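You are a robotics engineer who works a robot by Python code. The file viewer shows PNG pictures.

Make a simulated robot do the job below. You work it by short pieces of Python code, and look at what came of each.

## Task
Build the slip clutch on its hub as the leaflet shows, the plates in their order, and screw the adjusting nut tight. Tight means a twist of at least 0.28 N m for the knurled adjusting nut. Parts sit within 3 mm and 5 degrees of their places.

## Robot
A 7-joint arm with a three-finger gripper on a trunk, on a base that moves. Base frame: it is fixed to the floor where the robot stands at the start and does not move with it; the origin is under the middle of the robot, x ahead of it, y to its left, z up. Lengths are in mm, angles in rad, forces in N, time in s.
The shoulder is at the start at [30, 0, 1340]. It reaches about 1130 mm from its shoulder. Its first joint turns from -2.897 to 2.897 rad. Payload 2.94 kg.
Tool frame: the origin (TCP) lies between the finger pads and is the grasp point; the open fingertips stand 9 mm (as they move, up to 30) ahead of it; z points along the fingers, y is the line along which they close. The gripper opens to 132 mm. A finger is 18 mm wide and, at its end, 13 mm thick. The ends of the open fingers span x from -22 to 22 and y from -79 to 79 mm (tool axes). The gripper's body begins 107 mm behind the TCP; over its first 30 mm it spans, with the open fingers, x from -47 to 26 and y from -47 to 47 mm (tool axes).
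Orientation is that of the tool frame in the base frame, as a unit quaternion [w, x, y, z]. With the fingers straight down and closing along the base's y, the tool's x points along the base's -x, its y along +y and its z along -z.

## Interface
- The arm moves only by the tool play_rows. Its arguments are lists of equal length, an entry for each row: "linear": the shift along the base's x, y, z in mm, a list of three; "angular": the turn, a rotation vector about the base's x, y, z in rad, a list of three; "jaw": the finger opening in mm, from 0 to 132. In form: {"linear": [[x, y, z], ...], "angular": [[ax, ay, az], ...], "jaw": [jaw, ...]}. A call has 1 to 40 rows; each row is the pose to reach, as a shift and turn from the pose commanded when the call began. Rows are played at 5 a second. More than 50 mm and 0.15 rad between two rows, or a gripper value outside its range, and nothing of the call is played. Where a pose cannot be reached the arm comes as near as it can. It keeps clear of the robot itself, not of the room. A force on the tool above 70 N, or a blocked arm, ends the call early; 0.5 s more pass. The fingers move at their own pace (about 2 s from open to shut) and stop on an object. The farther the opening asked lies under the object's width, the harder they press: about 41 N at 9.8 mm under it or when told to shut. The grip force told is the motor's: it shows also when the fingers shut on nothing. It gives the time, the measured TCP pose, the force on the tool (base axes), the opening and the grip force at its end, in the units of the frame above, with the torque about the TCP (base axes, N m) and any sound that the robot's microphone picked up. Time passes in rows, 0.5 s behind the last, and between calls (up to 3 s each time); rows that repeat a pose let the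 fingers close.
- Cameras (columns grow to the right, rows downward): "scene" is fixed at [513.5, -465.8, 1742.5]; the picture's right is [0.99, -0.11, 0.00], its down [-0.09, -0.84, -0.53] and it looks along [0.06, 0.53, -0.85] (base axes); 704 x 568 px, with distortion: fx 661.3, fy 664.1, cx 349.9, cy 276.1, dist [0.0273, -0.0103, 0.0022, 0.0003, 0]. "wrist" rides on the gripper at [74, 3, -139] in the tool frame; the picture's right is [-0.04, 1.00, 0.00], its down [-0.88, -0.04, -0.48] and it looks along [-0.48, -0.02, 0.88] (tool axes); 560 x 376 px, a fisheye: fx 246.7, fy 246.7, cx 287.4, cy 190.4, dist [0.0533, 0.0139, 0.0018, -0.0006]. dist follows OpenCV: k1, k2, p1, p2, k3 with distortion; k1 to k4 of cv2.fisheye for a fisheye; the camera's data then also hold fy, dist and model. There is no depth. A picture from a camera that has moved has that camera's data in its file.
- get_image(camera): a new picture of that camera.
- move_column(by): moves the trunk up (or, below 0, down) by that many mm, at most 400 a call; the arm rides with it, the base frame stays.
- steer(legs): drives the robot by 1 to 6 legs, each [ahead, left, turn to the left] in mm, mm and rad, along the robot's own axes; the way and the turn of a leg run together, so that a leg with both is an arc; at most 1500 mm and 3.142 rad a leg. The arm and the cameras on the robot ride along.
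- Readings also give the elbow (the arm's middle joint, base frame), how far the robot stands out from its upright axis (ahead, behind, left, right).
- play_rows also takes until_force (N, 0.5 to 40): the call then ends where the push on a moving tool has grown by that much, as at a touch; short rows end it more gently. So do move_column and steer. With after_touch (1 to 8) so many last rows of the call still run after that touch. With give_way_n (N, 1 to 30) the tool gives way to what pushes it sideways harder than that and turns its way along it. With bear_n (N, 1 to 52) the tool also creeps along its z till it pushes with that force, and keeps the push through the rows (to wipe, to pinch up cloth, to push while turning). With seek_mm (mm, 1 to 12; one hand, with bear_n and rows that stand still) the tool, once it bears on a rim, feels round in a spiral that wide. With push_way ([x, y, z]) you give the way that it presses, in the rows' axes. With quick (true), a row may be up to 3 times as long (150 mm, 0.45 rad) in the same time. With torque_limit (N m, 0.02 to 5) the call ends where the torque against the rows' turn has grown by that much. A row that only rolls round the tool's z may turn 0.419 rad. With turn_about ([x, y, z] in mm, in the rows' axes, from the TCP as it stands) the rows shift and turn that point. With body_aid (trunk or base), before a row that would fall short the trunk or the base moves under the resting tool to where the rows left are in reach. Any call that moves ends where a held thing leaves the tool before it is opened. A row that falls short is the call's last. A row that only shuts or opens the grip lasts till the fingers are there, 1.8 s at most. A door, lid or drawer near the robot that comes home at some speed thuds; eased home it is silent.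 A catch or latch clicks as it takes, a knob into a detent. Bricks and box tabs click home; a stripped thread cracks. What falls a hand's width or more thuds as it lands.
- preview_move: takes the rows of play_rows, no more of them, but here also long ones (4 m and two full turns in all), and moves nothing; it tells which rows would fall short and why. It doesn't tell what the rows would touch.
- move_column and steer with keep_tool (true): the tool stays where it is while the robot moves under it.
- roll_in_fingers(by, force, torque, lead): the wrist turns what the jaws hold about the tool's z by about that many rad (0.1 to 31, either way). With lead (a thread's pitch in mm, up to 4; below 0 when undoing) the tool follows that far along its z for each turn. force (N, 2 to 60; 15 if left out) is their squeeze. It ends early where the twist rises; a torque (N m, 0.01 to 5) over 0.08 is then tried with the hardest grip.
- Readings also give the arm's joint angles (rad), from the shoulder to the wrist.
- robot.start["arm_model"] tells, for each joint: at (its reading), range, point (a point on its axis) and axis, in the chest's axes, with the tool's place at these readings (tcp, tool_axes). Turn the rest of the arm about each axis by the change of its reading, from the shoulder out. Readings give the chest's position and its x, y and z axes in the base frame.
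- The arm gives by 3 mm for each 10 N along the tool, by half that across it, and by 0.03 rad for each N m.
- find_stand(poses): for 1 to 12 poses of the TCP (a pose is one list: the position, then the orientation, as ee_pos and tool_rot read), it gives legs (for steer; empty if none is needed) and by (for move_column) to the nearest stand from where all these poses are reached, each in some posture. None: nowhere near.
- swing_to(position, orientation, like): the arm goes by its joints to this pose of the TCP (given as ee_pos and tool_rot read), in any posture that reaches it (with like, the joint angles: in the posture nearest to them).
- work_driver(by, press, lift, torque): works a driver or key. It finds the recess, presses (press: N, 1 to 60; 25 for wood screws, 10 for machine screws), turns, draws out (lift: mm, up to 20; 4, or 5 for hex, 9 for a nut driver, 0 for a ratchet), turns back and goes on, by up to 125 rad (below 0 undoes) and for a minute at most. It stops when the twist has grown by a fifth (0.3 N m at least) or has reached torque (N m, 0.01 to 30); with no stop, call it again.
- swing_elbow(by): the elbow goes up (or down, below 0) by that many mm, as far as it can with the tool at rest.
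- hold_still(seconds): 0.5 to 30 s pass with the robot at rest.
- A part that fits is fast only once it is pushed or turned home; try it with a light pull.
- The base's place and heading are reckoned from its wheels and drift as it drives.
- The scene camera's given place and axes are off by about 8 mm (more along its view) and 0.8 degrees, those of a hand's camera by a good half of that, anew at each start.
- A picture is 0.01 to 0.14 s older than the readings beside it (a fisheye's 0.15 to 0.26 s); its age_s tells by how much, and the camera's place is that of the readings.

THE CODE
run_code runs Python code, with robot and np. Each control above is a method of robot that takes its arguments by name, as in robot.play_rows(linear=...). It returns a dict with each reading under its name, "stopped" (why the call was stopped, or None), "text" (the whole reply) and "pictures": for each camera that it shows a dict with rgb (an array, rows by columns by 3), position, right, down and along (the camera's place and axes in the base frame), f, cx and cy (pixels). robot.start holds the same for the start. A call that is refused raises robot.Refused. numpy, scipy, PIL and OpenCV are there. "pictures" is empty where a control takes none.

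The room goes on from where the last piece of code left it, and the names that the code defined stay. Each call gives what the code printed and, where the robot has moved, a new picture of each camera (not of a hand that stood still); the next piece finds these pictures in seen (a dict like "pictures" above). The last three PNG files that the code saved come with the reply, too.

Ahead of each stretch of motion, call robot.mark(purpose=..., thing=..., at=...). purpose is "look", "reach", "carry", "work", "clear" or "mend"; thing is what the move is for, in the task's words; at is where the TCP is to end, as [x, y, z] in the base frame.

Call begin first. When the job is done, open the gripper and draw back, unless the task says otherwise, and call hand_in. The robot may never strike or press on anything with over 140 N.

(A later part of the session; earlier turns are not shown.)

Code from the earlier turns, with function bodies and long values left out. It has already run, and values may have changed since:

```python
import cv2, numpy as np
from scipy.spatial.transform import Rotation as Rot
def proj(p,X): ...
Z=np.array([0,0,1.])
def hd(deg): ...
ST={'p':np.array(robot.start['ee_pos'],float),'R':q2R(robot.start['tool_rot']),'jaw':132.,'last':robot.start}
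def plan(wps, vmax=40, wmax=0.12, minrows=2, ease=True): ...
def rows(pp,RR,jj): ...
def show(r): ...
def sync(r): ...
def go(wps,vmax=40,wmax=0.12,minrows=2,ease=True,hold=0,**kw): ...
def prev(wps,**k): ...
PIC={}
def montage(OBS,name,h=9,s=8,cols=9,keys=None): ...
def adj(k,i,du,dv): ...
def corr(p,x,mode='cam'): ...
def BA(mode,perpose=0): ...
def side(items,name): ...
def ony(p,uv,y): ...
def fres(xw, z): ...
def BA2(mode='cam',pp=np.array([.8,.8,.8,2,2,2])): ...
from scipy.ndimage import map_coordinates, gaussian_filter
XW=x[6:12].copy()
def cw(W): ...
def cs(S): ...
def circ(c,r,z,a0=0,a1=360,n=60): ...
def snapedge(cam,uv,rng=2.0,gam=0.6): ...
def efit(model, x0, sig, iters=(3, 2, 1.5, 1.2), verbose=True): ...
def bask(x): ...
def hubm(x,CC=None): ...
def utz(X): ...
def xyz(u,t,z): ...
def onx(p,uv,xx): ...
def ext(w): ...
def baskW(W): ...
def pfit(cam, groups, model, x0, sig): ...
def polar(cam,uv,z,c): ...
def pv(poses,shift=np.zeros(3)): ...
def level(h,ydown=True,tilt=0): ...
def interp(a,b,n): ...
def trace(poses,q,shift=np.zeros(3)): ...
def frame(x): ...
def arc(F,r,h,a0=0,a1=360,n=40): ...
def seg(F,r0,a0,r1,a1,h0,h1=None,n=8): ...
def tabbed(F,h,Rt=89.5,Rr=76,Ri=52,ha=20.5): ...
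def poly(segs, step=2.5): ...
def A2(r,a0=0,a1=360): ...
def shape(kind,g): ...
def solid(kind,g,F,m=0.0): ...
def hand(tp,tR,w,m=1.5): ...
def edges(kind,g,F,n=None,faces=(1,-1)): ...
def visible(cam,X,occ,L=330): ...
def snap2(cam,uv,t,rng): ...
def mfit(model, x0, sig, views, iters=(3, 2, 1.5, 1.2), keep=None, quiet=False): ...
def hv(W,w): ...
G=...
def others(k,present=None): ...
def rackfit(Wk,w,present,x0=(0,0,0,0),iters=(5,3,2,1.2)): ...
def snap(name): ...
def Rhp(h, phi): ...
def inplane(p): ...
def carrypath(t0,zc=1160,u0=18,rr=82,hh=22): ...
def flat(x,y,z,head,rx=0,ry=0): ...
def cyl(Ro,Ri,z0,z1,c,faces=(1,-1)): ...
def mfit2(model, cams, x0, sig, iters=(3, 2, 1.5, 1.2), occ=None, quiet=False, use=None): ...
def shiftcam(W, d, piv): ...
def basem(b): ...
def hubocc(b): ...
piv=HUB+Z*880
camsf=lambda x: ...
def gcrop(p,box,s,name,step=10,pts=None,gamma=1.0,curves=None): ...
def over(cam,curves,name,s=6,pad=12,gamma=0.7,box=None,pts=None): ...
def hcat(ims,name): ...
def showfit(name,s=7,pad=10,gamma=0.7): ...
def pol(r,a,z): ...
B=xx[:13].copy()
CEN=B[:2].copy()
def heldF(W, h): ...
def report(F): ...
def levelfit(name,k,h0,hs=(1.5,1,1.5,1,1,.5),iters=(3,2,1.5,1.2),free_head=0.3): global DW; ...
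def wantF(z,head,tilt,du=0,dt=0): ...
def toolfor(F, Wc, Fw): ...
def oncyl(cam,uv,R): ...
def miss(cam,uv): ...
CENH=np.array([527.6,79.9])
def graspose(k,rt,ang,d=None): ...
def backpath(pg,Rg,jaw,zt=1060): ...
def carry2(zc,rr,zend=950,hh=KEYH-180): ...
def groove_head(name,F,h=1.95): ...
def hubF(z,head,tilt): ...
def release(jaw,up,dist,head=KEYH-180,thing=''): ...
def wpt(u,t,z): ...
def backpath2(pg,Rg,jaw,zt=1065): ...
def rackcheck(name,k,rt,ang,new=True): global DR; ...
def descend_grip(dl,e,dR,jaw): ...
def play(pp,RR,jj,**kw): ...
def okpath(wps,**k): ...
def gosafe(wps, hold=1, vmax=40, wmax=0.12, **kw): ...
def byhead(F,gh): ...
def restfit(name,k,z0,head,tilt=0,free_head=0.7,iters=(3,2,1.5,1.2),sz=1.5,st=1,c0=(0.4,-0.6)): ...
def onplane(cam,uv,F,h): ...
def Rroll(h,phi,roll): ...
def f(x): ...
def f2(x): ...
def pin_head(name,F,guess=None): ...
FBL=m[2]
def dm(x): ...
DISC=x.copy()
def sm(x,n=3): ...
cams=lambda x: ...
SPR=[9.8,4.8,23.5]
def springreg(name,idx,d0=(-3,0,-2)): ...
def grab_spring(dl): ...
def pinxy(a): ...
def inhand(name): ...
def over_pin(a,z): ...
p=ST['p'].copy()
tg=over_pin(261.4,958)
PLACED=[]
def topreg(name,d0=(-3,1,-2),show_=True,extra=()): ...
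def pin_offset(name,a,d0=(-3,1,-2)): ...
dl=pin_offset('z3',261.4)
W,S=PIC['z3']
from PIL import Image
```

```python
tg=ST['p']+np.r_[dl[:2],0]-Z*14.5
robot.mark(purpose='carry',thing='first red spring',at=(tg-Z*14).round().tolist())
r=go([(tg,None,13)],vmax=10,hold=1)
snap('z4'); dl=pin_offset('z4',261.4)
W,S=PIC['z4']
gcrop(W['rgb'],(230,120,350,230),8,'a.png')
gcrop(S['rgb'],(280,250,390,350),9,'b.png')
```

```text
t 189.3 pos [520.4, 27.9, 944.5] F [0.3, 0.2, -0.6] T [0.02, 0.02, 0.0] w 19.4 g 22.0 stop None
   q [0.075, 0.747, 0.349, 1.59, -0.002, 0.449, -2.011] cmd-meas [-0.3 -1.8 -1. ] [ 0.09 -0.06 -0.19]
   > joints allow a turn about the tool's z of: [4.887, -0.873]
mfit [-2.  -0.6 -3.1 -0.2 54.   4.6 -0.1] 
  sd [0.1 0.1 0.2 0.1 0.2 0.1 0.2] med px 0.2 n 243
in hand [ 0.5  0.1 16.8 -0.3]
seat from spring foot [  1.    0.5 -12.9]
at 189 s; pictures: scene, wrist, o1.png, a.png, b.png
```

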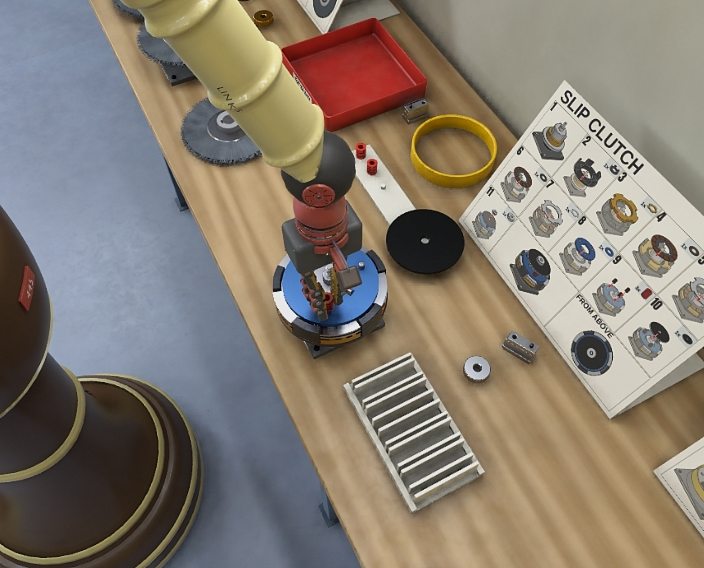

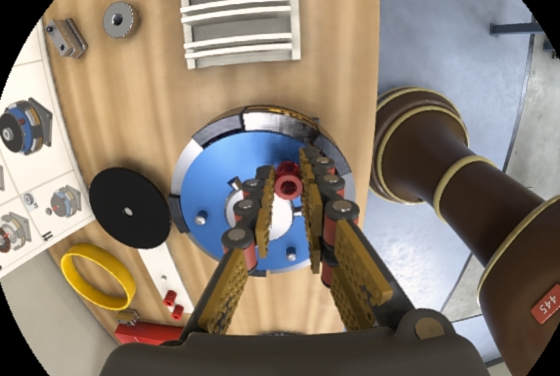

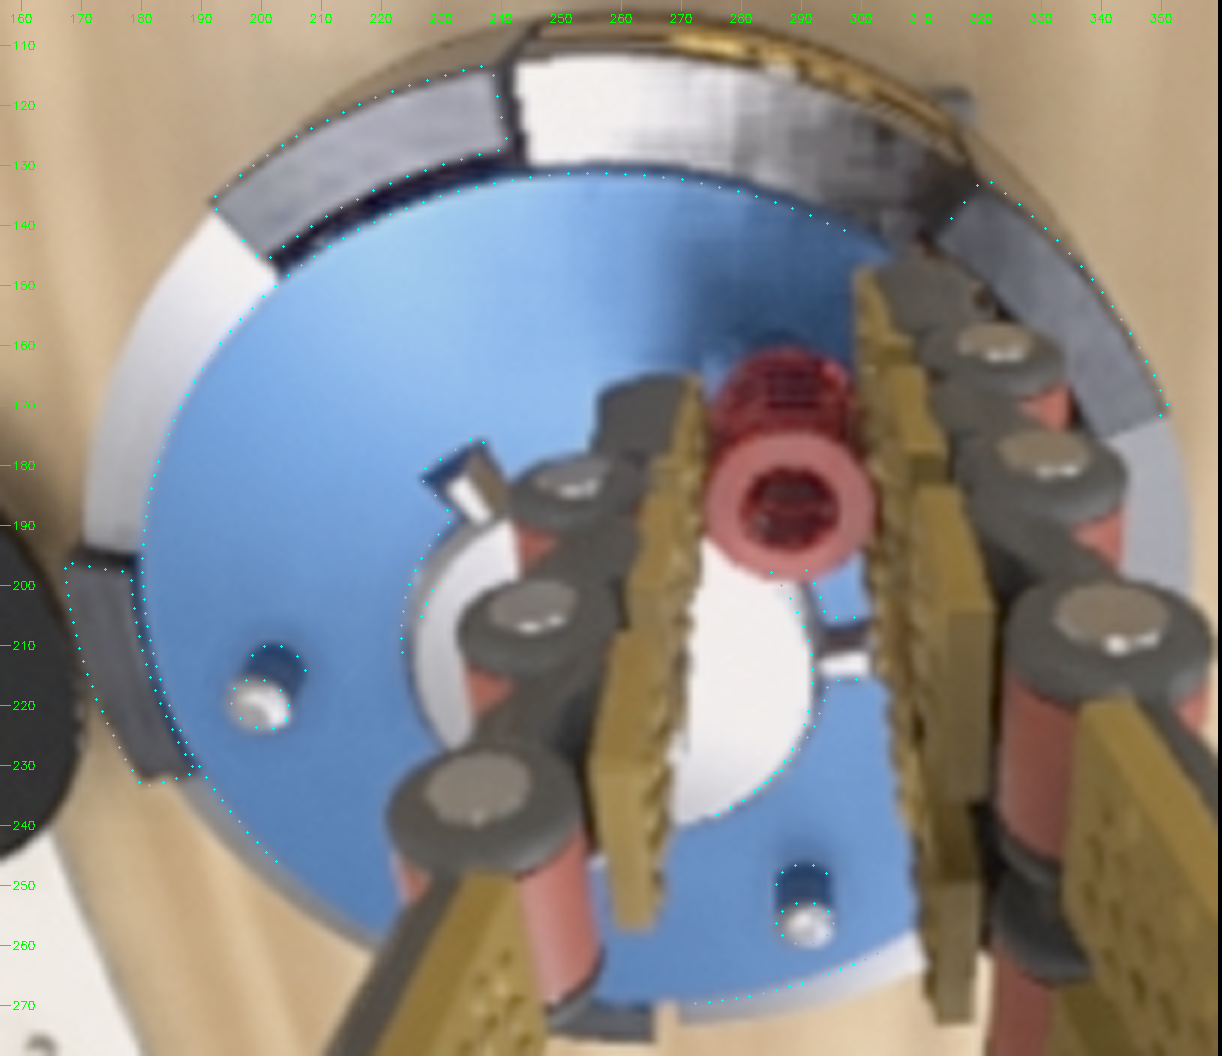

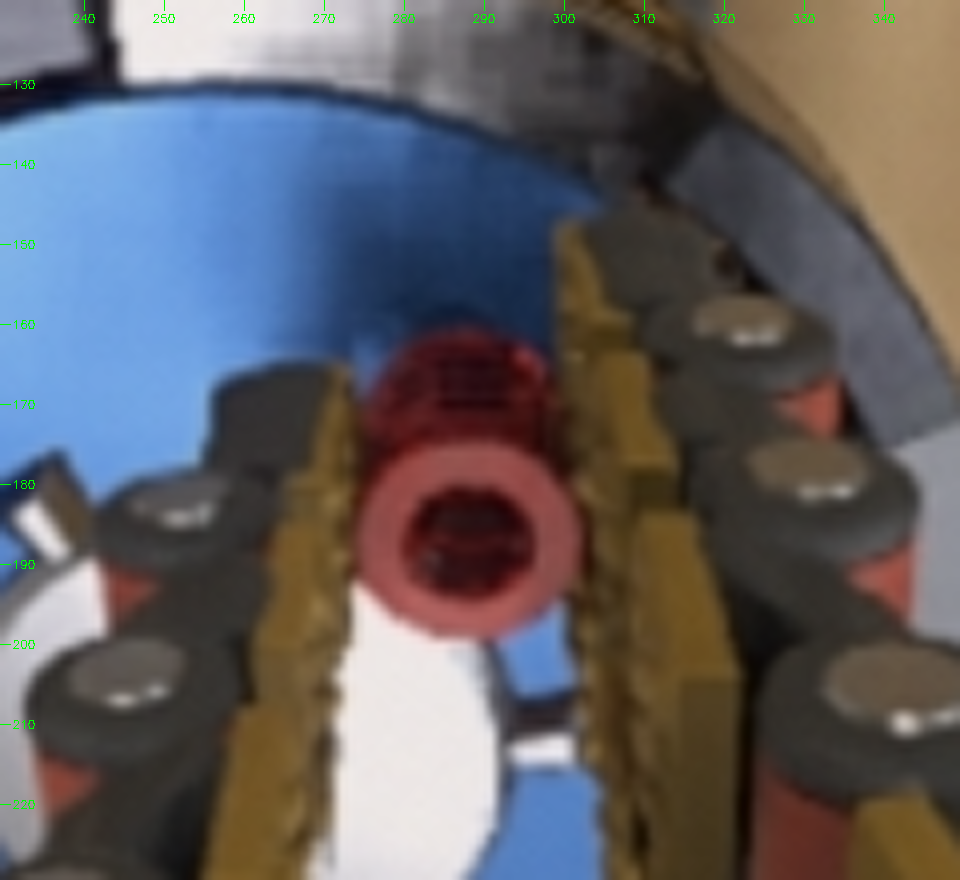

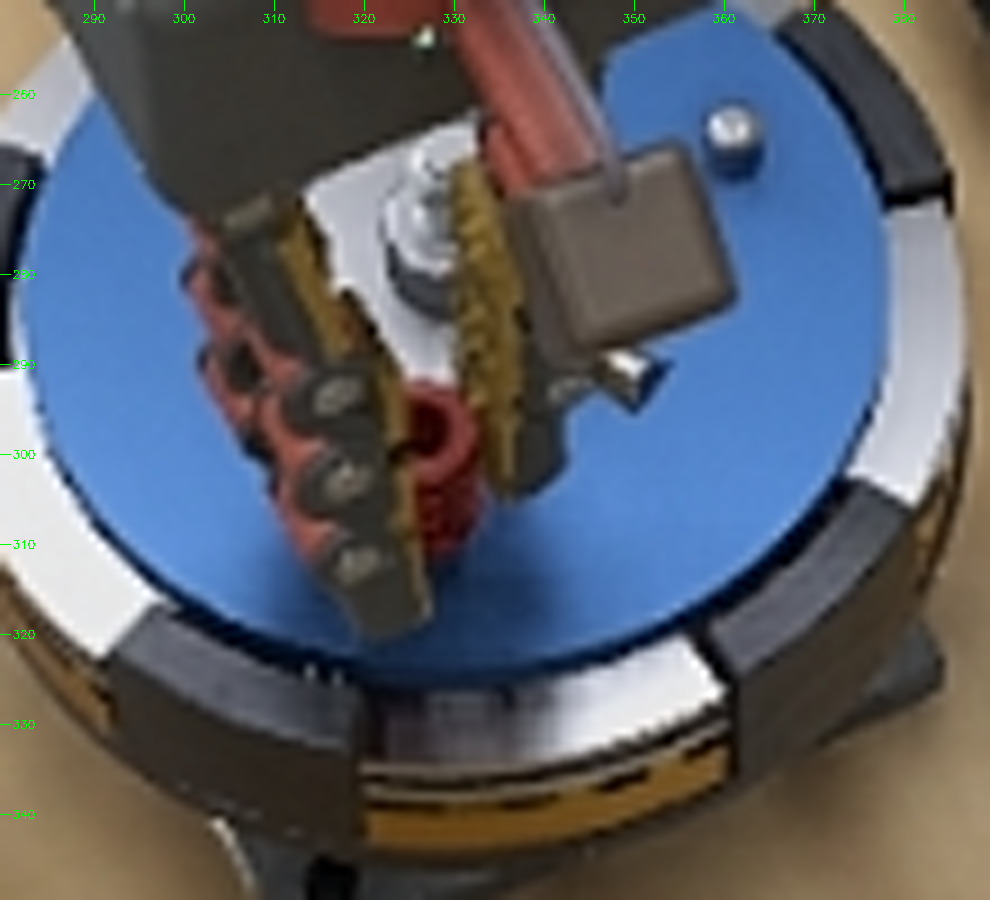

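```python
p0=ST['p'].copy(); z0=ST['last']['ee_pos'][2]
p=p0+np.r_[dl[:2]*0.85,0]
r=go([(p-Z*1.5,None,13),(p-Z*14.5,None,13)],vmax=3,until_force=4)
print('sank',z0-r['ee_pos'][2]); print(r['text'][:300])
```

```text
t 190.5 pos [522.5, 27.2, 943.0] F [-0.8, -0.9, 0.2] T [-0.01, -0.03, 0.0] w 19.4 g 21.9 stop stopped in row 3: the force on the tool changed by as much as was asked; the commanded pose now lies on the row's line, as far along as the tool got
   q [0.073, 0.749, 0.349, 1.587, -0.002, 0.452, -2.011] cmd-meas [ -1.6  -0.7 -14. ] [ 0.09 -0.06 -0.35]
   > joints allow a turn about the tool's z of: [4.887, -0.873]
   > stopped in row 3: the force on the tool changed by as much as was asked; the commanded pose now lies on the row's line, as far along as the tool got
sank 1.5
clock: 190.5
ee_pos: [522.5, 27.2, 943.0]
tool_rot: [0.001, 0.826, -0.564, 0.0]
contact_force: [-0.8, -0.9, 0.2]
wrist_torque: [-0.01, -0.03, 0.0]
gripper_width: 19.4
grip_force: 21.9
joint angles: [0.073, 0.749, 0.349, 1.587, -0.002, 0.452, -2.011]
elbow: [299.3, 44.0, 1564.2]
joints allow a turn a
at 190 s; pictures: scene, wrist
```

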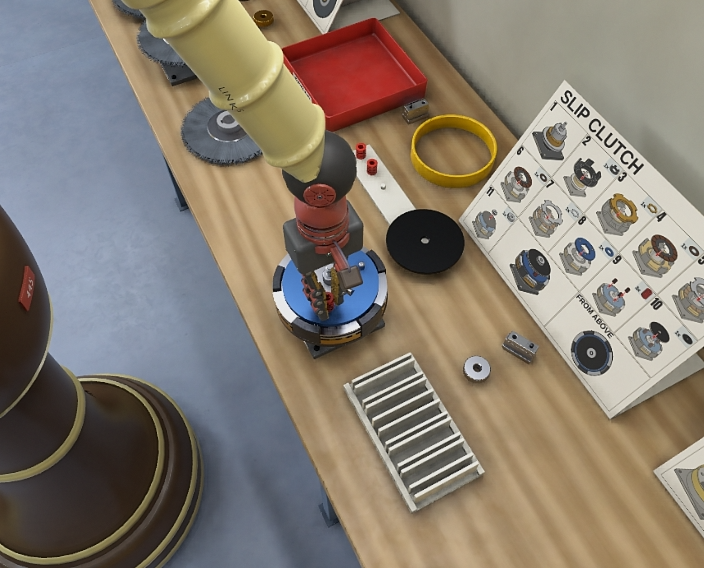

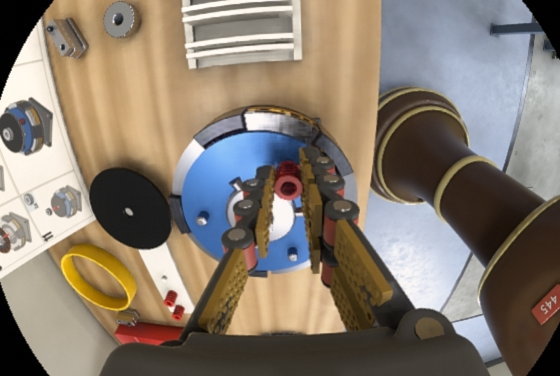

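```python
snap('z5'); dl=pin_offset('z5',261.4)
W,S=PIC['z5']
gcrop(W['rgb'],(260,140,320,205),14,'a.png',gamma=0.6)
gcrop(S['rgb'],(305,280,350,325),18,'b.png',gamma=0.7)
print(ST['p'])
```

```text
mfit [-1.9 -0.6 -2.5 -0.3 54.2  4.6 -0.1] 
  sd [0.1 0.1 0.2 0.1 0.2 0.1 0.2] med px 0.22 n 246
in hand [ 0.1  0.9 16.5 -0.4]
seat from spring foot [  0.4  -0.1 -12.7]
[522.5  27.2 943. ]
at 190 s; pictures: o1.png, a.png, b.png
```

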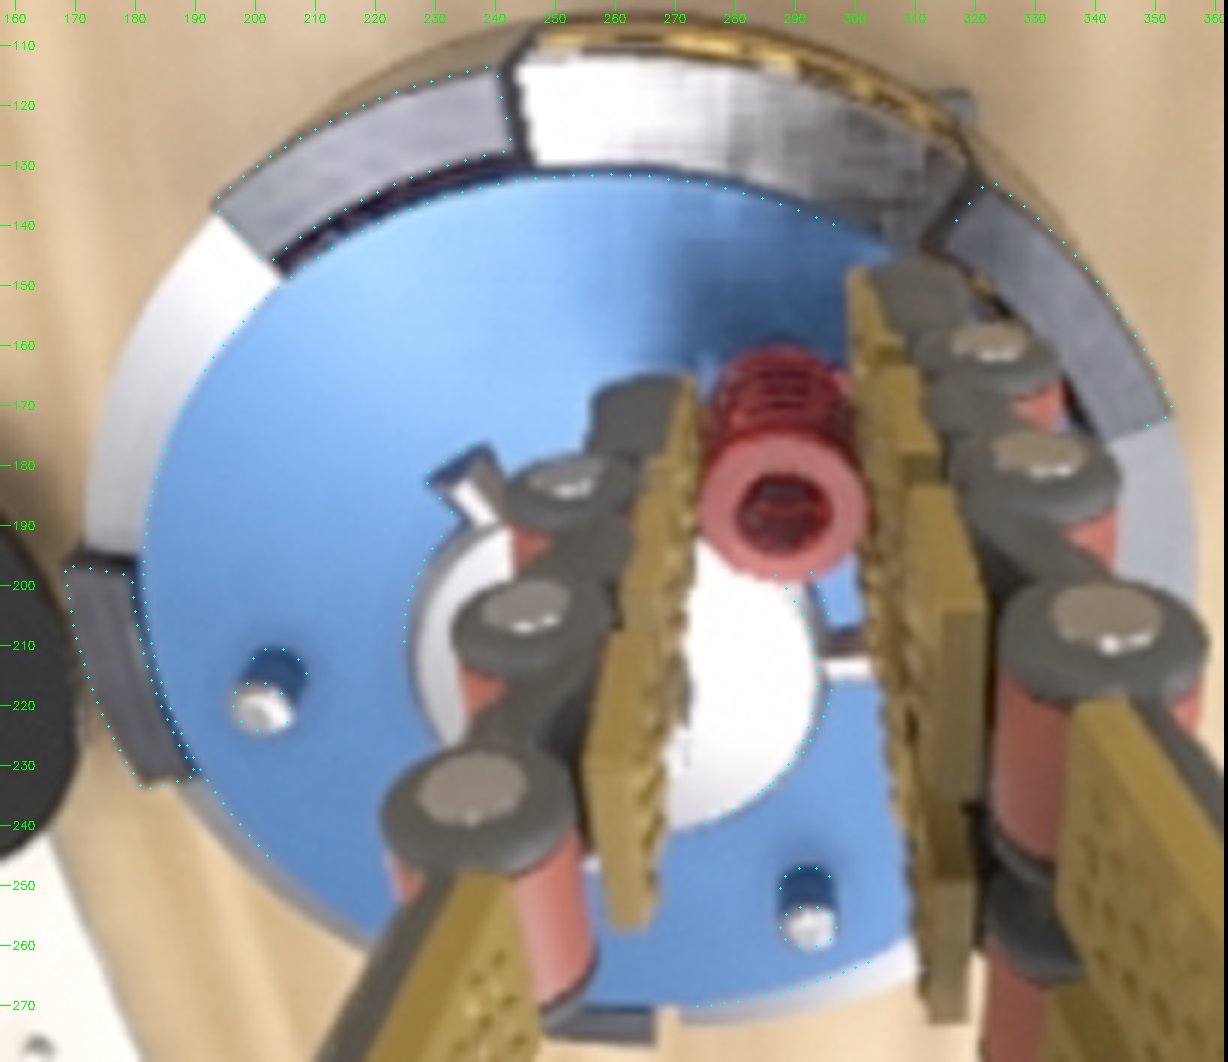

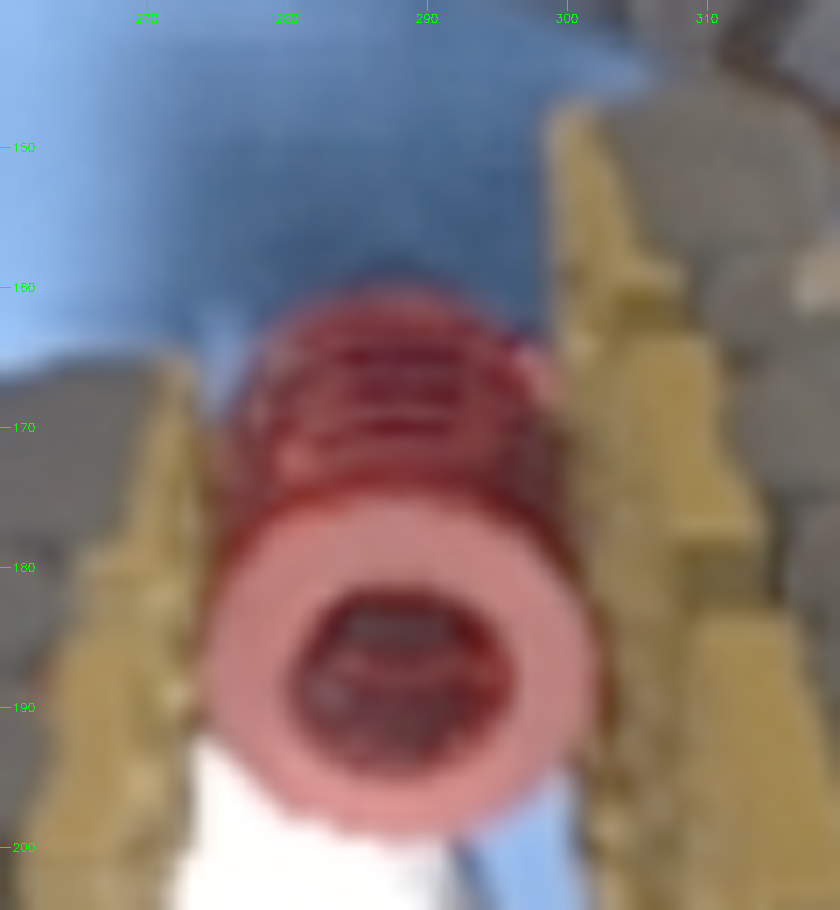

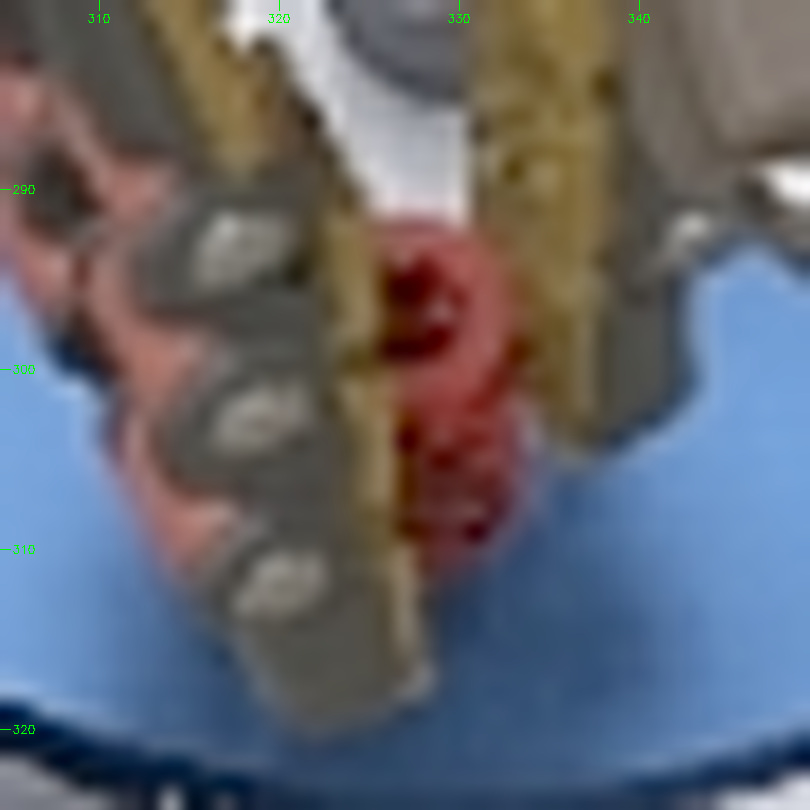

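```python
z0=ST['last']['ee_pos'][2]; p=ST['p'].copy()
r=go([(p-Z*14,None,13)],vmax=2.5,until_force=8,give_way_n=1.5)
print('sank',z0-r['ee_pos'][2]); print(r['text'][:400])
```

```text
t 192.0 pos [523.5, 26.4, 939.8] F [0.4, 0.2, 1.0] T [-0.02, 0.02, 0.01] w 19.4 g 20.9 stop stopped in row 5: the force on the tool changed by as much as was asked; the commanded pose now lies on the row's line, as far along as the tool got
   q [0.075, 0.756, 0.351, 1.581, -0.003, 0.449, -2.011] cmd-meas [ -1.    0.8 -10.8] [0. 0. 0.]
   > joints allow a turn about the tool's z of: [4.887, -0.873]
   > stopped in row 5: the force on the tool changed by as much as was asked; the commanded pose now lies on the row's line, as far along as the tool got
sank 3.2000000000000455
clock: 192.0
ee_pos: [523.5, 26.4, 939.8]
tool_rot: [0.001, 0.826, -0.564, 0.0]
contact_force: [0.4, 0.2, 1.0]
wrist_torque: [-0.02, 0.02, 0.01]
gripper_width: 19.4
grip_force: 20.9
joint angles: [0.075, 0.756, 0.351, 1.581, -0.003, 0.449, -2.011]
elbow: [299.0, 42.2, 1566.7]
joints allow a turn about the tool's z of: [4.887, -0.873]
trunk travel left (down, up): [-404.0, 136.0]
robot x, y, headin
at 192 s; pictures: scene, wrist
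```

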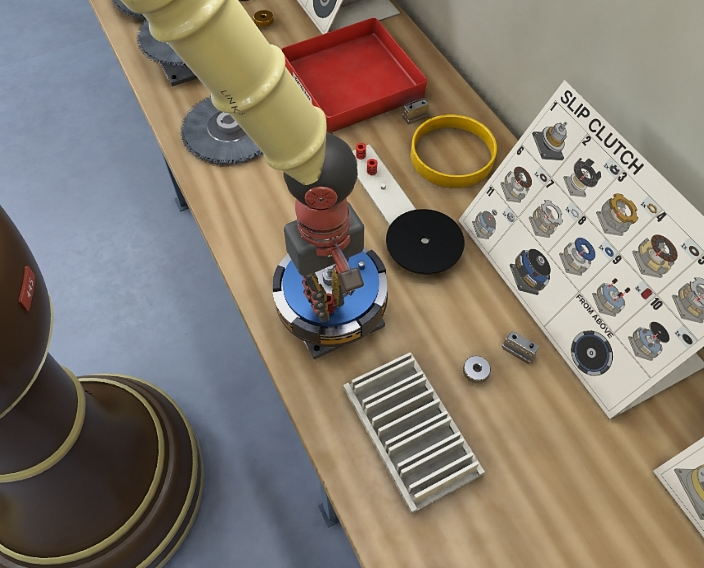

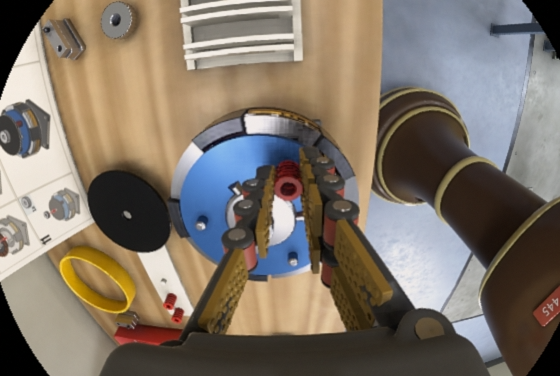

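```python
snap('z6'); dl=pin_offset('z6',261.4)
W,S=PIC['z6']
a=gcrop(PIC['z5'][0]['rgb'],(260,140,320,205),10,None,gamma=0.6); b=gcrop(W['rgb'],(260,140,320,205),10,None,gamma=0.6)
hcat([a,b],'a.png')
gcrop(S['rgb'],(305,280,350,325),18,'b.png',gamma=0.7)
print(ST['p'])
```

```text
mfit [-2.9 -0.7 -6.6 -0.3 53.9  4.3  0.1] 
  sd [0.1 0.1 0.2 0.1 0.3 0.2 0.2] med px 0.22 n 232
in hand [ 0.4  0.2 16.3 -0.4]
seat from spring foot [-0.8  1.3 -7.5]
[523.5  26.4 939.8]
at 192 s; pictures: o1.png, a.png, b.png
```

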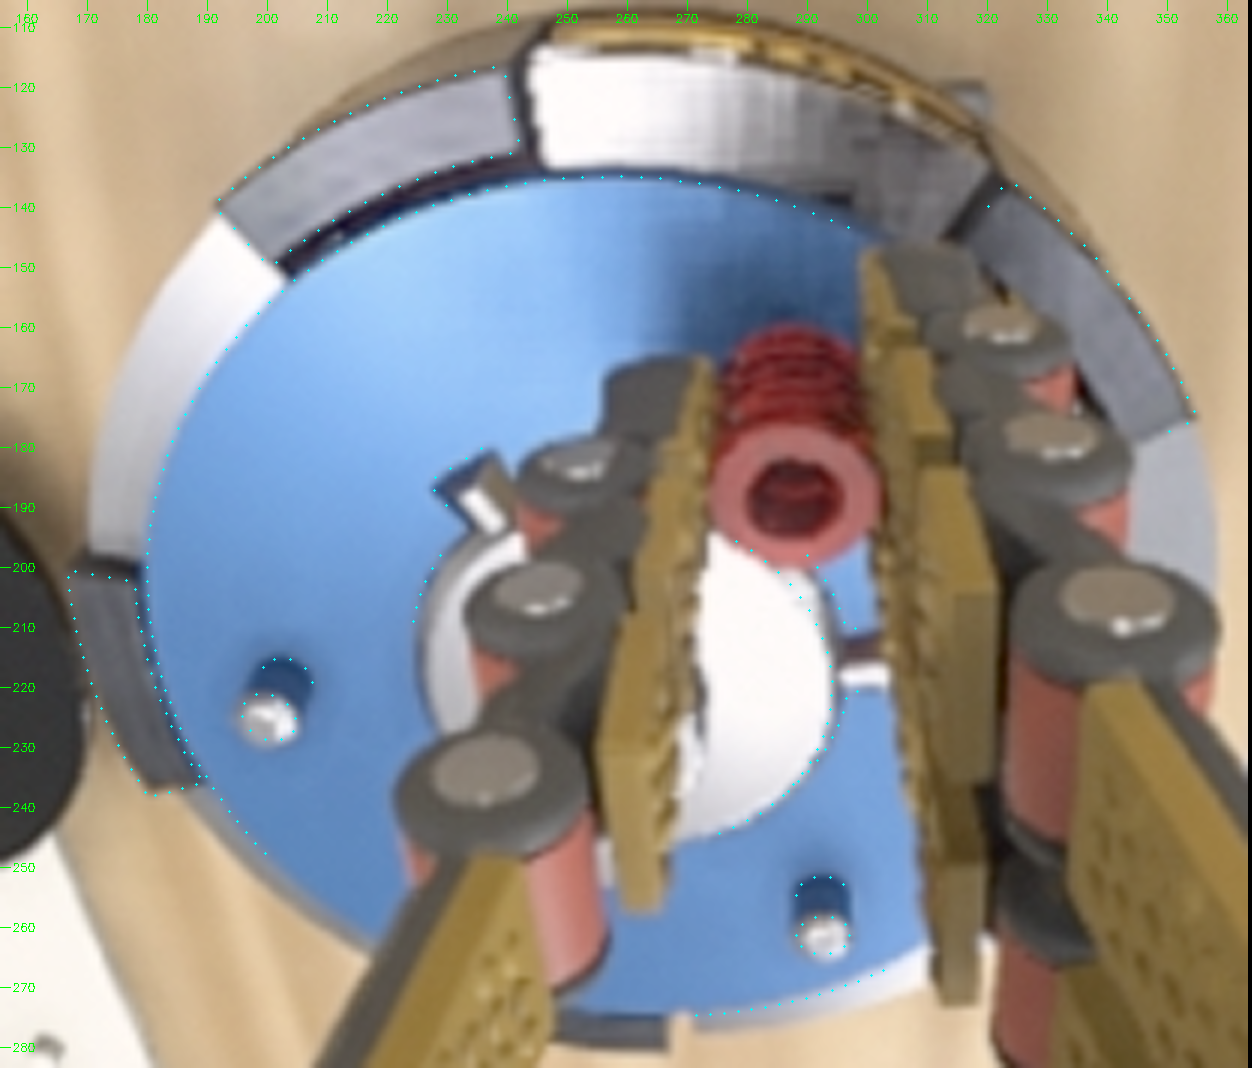

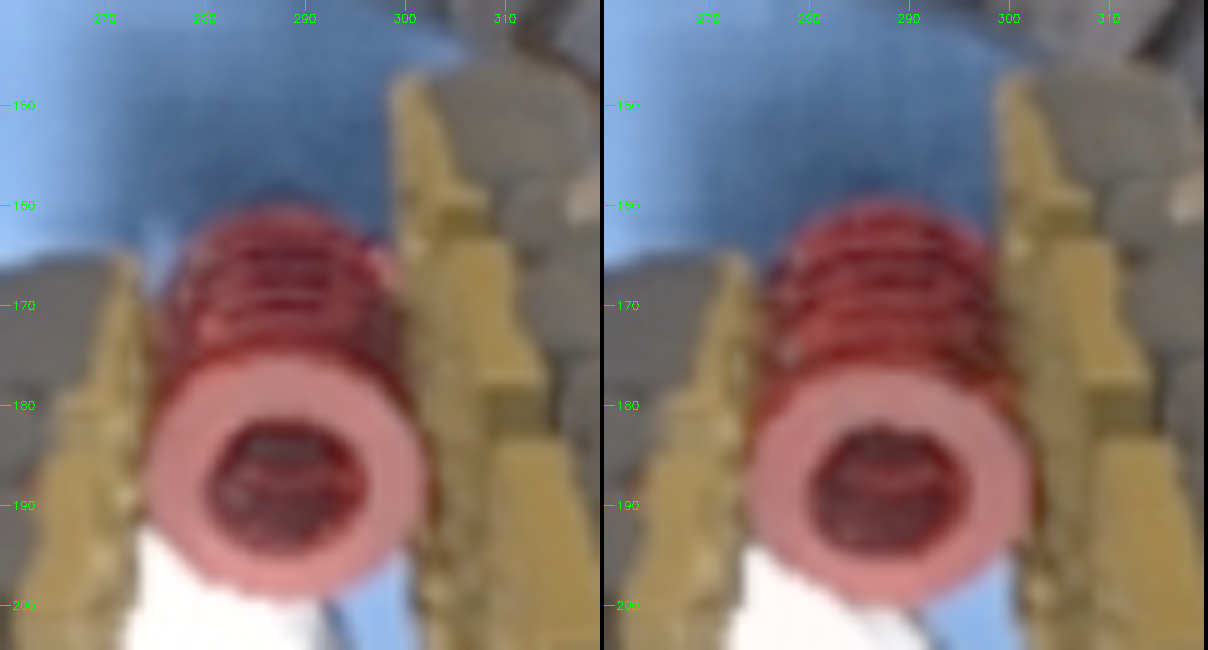

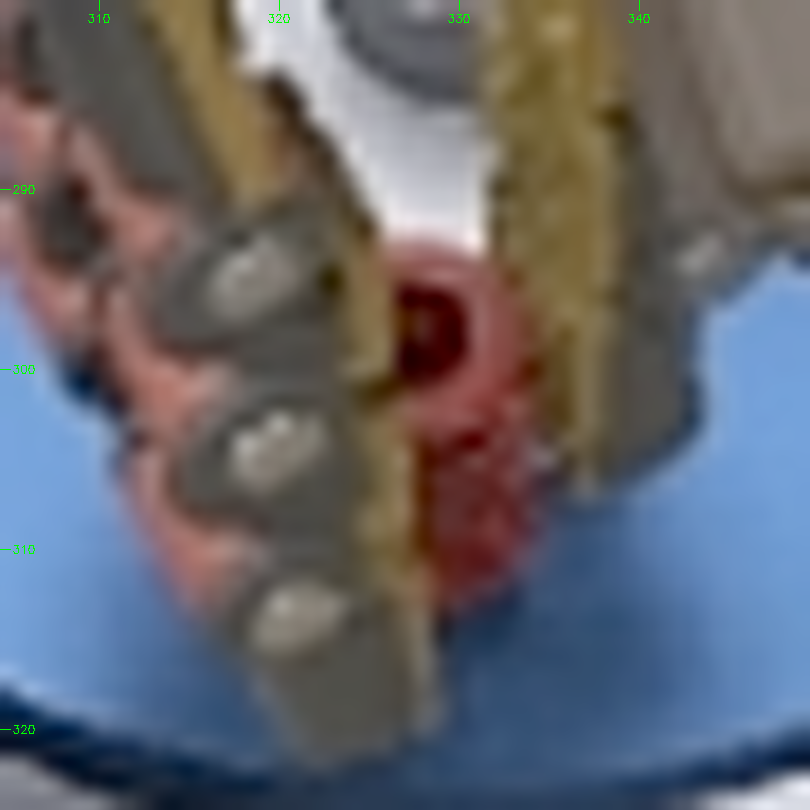

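```python
for n in ['z3','z4','z5','z6']:
    W=PIC[n][0]; print(n,W['tp'].round(1),W['tR'][:,2].round(3),W.get('age_s'))
w=robot.get_image(camera='wrist'); print(w['text'][:600])
print(SPR)
```

```text
z3 [524.4  27.7 960.1] [-0.001 -0.001 -1.   ] 0.198
z4 [520.8  27.8 944.3] [-0.002 -0.002 -1.   ] 0.201
z5 [522.2  28.2 943.1] [-0.002 -0.003 -1.   ] 0.23
z6 [523.9  27.2 941.9] [-0.002 -0.002 -1.   ] 0.223
taken
[9.8, 4.8, 23.5]
at 192 s; pictures: none, as the robot has not moved
```

```python
def full(name,d0=(-3,1,-2)):
    W=cw(PIC[name][0]); w=W['w']; cams=lambda x:[shiftcam(W,x[:6],W['tp'])]
    c=FBL[0]
    model=lambda x:[('lugs',[B[3],B[4],B[5],B[7]-B[6]],flat(*CEN,(B[7]+B[6])/2,B[2]),(1,)),('key',G['blue'][1],flat(c[0],c[1],883.9,201.4),(1,)),('ring',[67.8,6.5,4],flat(DISC[0],DISC[1],816,0),(1,))]+[cyl(4.4,0,888,897.6,pinxy(a)) for a in (261.4,141.4,21.4) if a not in PLACED]
    def occ(x):
        c=cams(x)[0]
        return [[hv(c,w),solid('ring',[10.8,0,26],(c['tp']+c['tR']@[0,0,28.3],c['tR'])),solid(*cyl(12,0,890,909,CENH)[:3]),solid(*cyl(32,0,870,894,CENH)[:3]),solid(*cyl(5.5,0,890,931,CENH)[:3])]+[solid(*cyl(10.5,0,888,913,pinxy(a))[:3]) for a in PLACED]]
    x=mfit2(model,cams,np.r_[d0,0,0,0],[4,4,4,.4,.4,.4],iters=(4,3,2,1.2,1),occ=occ)
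    return cams(x)[0]
for n in ['z3','z4','z5','z6']:
    Wc=full(n); print(n,Wc['tp'].round(1),Wc['tR'][:,2].round(3))
Wc=full('z6')
th=np.linspace(0,2*np.pi,40)
def circ(c,z,R): return np.c_[c[0]+R*np.cos(th),c[1]+R*np.sin(th),np.full(len(th),z)]
print(proj(Wc,circ(pinxy(261.4),888,9.8))[:,1].min(), proj(Wc,circ(pinxy(261.4),911.5,9.8))[:,1].min(),proj(Wc,circ(pinxy(261.4),911.5,9.8))[:,1].max(), proj(Wc,circ(pinxy(261.4),911.5,9.8))[:,0].min(),proj(Wc,circ(pinxy(261.4),911.5,9.8))[:,0].max())
```

```text
mfit [-1.3  0.1 -3.1  0.1  0.5  0.1] 
  sd [0.1 0.1 0.2 0.1 0.1 0. ] med px 0.16 n 356
z3 [523.   27.8 957. ] [-0.009  0.    -1.   ]
mfit [-1.4 -0.6 -2.9  0.1  0.4  0.2] 
  sd [0.1 0.1 0.2 0.1 0.1 0.1] med px 0.15 n 340
z4 [519.4  27.1 941.4] [-0.009 -0.001 -1.   ]
mfit [-1.4 -0.7 -2.6  0.2  0.5  0.1] 
  sd [0.1 0.1 0.2 0.1 0.1 0.1] med px 0.17 n 336
z5 [520.9  27.5 940.6] [-0.01   0.001 -1.   ]
mfit [-2.4 -0.8 -6.6  0.2  0.6 -0.1] 
  sd [0.1 0.1 0.2 0.1 0.  0. ] med px 0.15 n 350
z6 [521.5  26.4 935.2] [-0.012  0.002 -1.   ]
mfit [-2.4 -0.8 -6.6  0.2  0.6 -0.1] 
  sd [0.1 0.1 0.2 0.1 0.  0. ] med px 0.15 n 350
155.75165105177317 167.25151463827788 191.89242255459652 275.1902973489144 302.50436144071244
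at 192 s; pictures: none, as the robot has not moved
```

```python
robot.mark(purpose='clear',thing='first red spring',at=ST['p'].round().tolist())
r=play([ST['p']]*2,[ST['R']]*2,[27]*2)
snap('z7'); W,S=PIC['z7']
Wc=full('z7'); print(Wc['tp'])
im=gcrop(W['rgb'],(255,135,325,205),12,None,gamma=0.7)
im=np.array(im).copy()
for z in (888,911.5):
    uv=proj(Wc,circ(pinxy(261.4),z,9.8))
    for u,v in uv: cv2.circle(im,(int((u-255+.5)*12),int((v-135+.5)*12)),2,(0,255,255),-1)
Image.fromarray(im).save('a.png')
gcrop(S['rgb'],(305,280,350,325),18,'b.png',gamma=0.7)
```

```text
t 192.9 pos [523.3, 26.2, 939.5] F [0.4, 0.7, -0.4] T [-0.01, -0.03, 0.01] w 27.3 g 0.1 stop None
   q [0.075, 0.756, 0.353, 1.581, -0.005, 0.449, -2.011] cmd-meas [0.2 0.2 0.3] [ 0.16  0.03 -0.  ]
   > mean force: [0.08, -0.01, 0.0]
   > joints allow a turn about the tool's z of: [4.887, -0.873]
Traceback (most recent call last):
  File "code41", line 8, in mfit2
    cn=[edges(*m[:3])[2] for m in model(x)]
        ~~~~~^^^^^^^^
  File "code34", line 50, in edges
    s,ins,h=shape(kind,g)
            ~~~~~^^^^^^^^
  File "code34", line 30, in shape
    a=72*k+36; s+=[A2(Ro,a-ha,a+ha),A2(Ri,a-ha,a+ha),[Ri*hd(a-ha),Ro*hd(a-ha)],[Ri*hd(a+ha),Ro*hd(a+ha)]]
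                   ~~^^^^^^^^^^^^^^
  File "code34", line 10, in A2
    def A2(r,a0=0,a1=360): return circ([0,0],r,0,a0,a1,90)[:,:2]
                                  ~~~~^^^^^^^^^^^^^^^^^^^^
TypeError: circ() takes 3 positional arguments but 6 were given
at 193 s; pictures: scene, wrist
```

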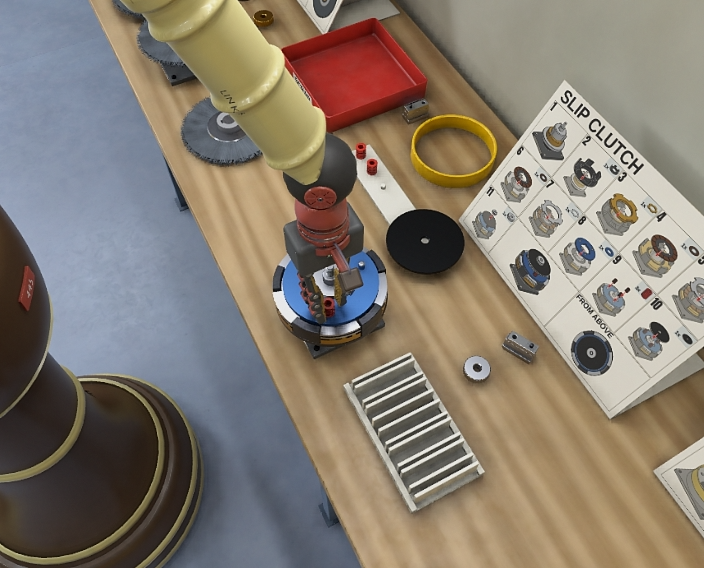

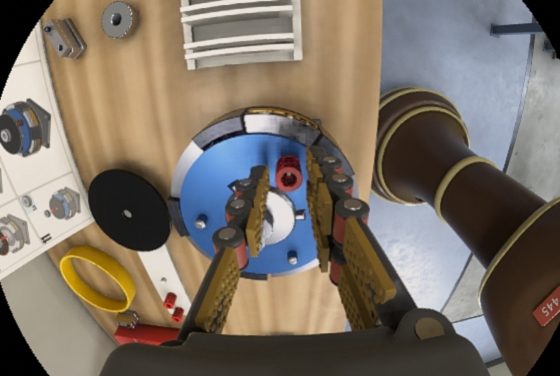

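```python
def circ(c,r,z,a0=0,a1=360,n=90):
    t=np.radians(np.linspace(a0,a1,n)); return np.c_[c[0]+r*np.cos(t),c[1]+r*np.sin(t),np.full(n,float(z))]
W,S=PIC['z7']
Wc=full('z7'); print(Wc['tp'])
def seatview(name,Wc,a,fn='a.png'):
    W=PIC[name][0]; c=proj(Wc,np.r_[pinxy(a),900][None])[0].round().astype(int); b=(c[0]-35,c[1]-35,c[0]+35,c[1]+35)
    im=np.array(gcrop(W['rgb'],b,12,None,gamma=0.7)).copy()
    for z in (888,911.5):
        for u,v in proj(Wc,circ(pinxy(a),9.8,z,n=40)): cv2.circle(im,(int((u-b[0]+.5)*12),int((v-b[1]+.5)*12)),2,(0,255,255),-1)
    Image.fromarray(im).save(fn)
seatview('z7',Wc,261.4)
im=np.array(gcrop(S['rgb'],(305,280,350,325),18,None,gamma=0.7)).copy()
for z in (888,911.5):
    for u,v in proj(cs(S),circ(pinxy(261.4),9.8,z,n=40)): cv2.circle(im,(int((u-305+.5)*18),int((v-280+.5)*18)),2,(0,255,255),-1)
Image.fromarray(im).save('b.png')
```

```text
mfit [-2.9 -0.2 -5.2  0.3  0.4 -0.1] 
  sd [0.1 0.1 0.2 0.1 0.  0. ] med px 0.17 n 351
[520.795  26.85  936.283]
at 193 s; pictures: a.png, b.png
```

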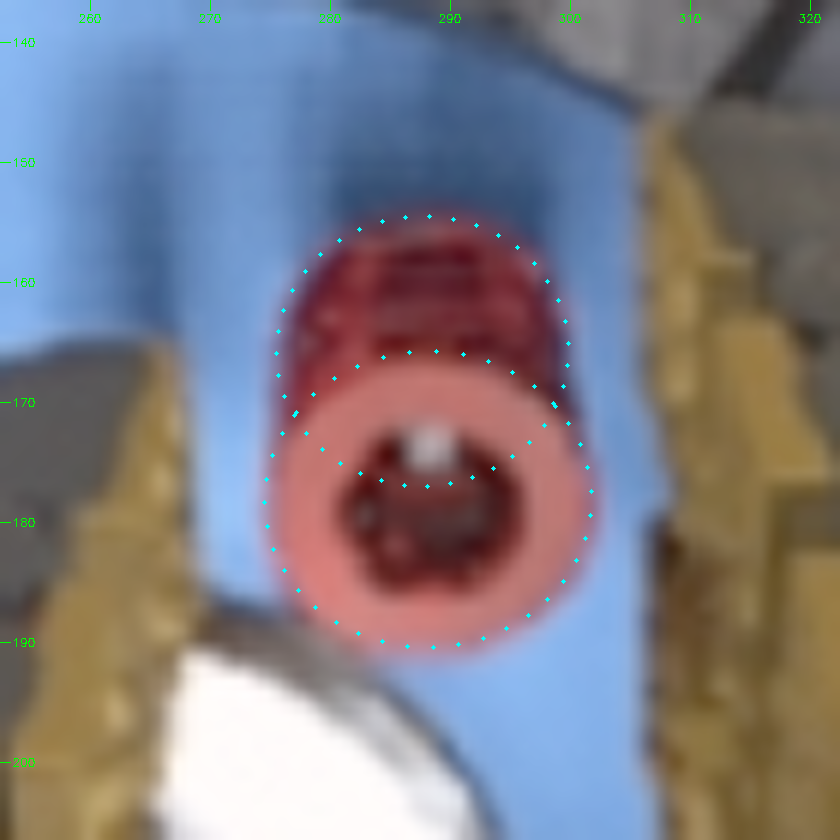

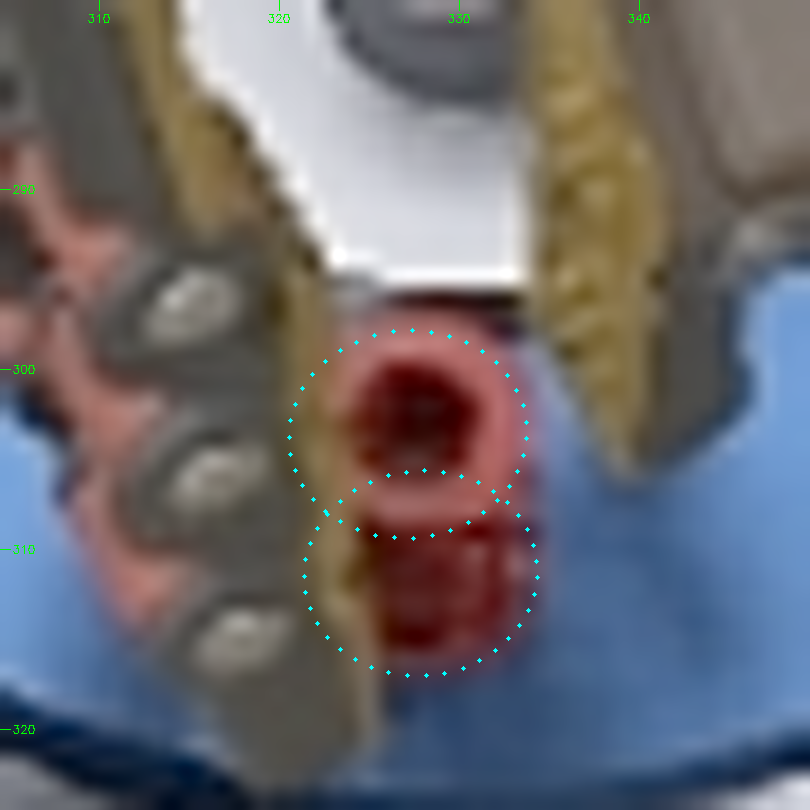

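```python
PLACED.append(261.4)
ims=[]
for n in ['z3','z5','z6']:
    ih=inhand(n); c,X=mfit.vis[0]; b=(262,145,316,205)
    im=np.array(gcrop(PIC[n][0]['rgb'],b,9,None,gamma=0.7)).copy()
    for u,v in proj(c,X): cv2.circle(im,(int((u-b[0]+.5)*9),int((v-b[1]+.5)*9)),2,(0,255,255),-1)
    ims.append(im)
Image.fromarray(np.hstack(ims)).save('a.png')
print(XW)
```

```text
in hand [ 0.7  0.1 16.6  0.1]
in hand [ 0.1  0.9 16.5 -0.4]
in hand [ 0.4  0.2 16.3 -0.4]
[ -0.517  -1.583   2.378 -12.752  -4.713  -0.015]
at 193 s; pictures: a.png
```

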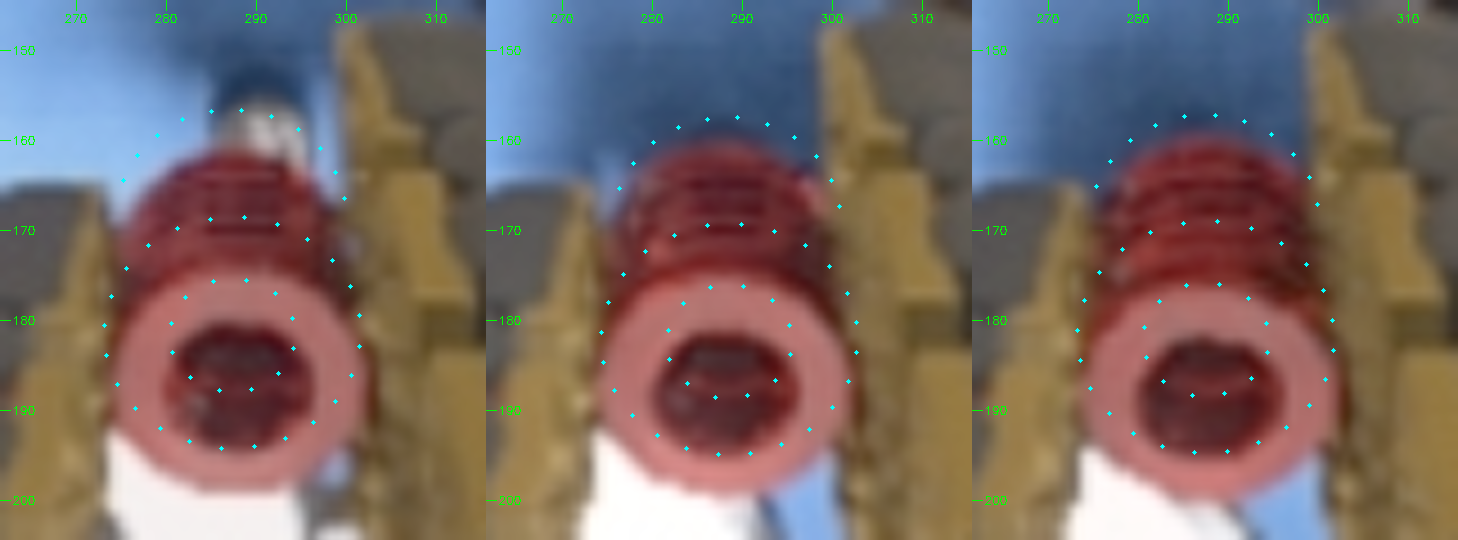

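```python
def escore():
    c,X=mfit.vis[0]; uv=proj(c,X); g=cv2.GaussianBlur(c['rgb'].astype(np.float32),(0,0),.6); gm=np.sqrt((cv2.Sobel(g,cv2.CV_32F,1,0)**2+cv2.Sobel(g,cv2.CV_32F,0,1)**2).sum(2)); return map_coordinates(gm,[uv[:,1],uv[:,0]],order=1).mean()
W7=full('z7'); S7=cs(PIC['z7'][1])
x=mfit2(lambda x:[cyl(x[2],x[3],888,888+x[4],x[:2])],lambda x:[W7],np.r_[pinxy(261.4),10,5.3,24],[.4,.4,.5,.5,2],iters=(2,1.5,1.2,1))
print(x, pinxy(261.4))
def vis(b,s=9):
    c,X=mfit.vis[0]; return gcrop(c['rgb'],b,s,None,gamma=.7,pts=proj(c,X))
ims=[vis((262,145,316,205))]
SPR2=[x[2],x[3],x[4]]
def inhand(name,quiet=False):
    W=cw(PIC[name][0]); F=lambda x:(W['tp']+W['tR']@np.r_[x[:2],x[2]+SPR[2]/2],W['tR']@Rot.from_rotvec([0,np.radians(x[3]),0]).as_matrix())
    best=None
    for x0 in (-5,-3,-1,1,3):
        x=mfit2(lambda x:[('ring',SPR,F(x))],lambda x:[W],[x0,0.3,16,0],[2,1,2,1.5],iters=(2,1.5,1.2),occ=lambda x:[[hand(W['tp'],W['tR'],W['w']+2,m=0)]],quiet=True); sc=escore()
        if best is None or sc>best[0]: best=(sc,x,mfit.vis)
    x=best[1]; mfit.vis=best[2]; print('in hand',x.round(1),round(best[0])); return x
SPR=SPR2
for n in ['z3','z6']:
    inhand(n); ims.append(vis((262,145,316,205)))
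inhand('z4');inhand('z5')
Image.fromarray(np.hstack(ims)).save('a.png')
print([k for k in PIC if k[0] in 'yz'])
```

```text
mfit [-2.9 -0.2 -5.2  0.3  0.4 -0.1] 
  sd [0.1 0.1 0.2 0.1 0.  0. ] med px 0.17 n 351
mfit [519.5  27.2   9.8   5.6  24.8] 
  sd [0.1 0.2 0.1 0.1 0.6] med px 0.19 n 39
[519.529  27.23    9.77    5.571  24.785] [519.726  27.193]
in hand [-3.6  0.3 16.4  0.3] 350
in hand [-3.5  0.2 15.7  3.8] 292
in hand [-3.1  0.5 15.9  1.3] 285
in hand [-3.7  0.3 16.9  2.6] 316
['y1', 'y2', 'y3', 'y4', 'z1', 'z2', 'z3', 'z4', 'z5', 'z6', 'z7']
at 193 s; pictures: a.png
```

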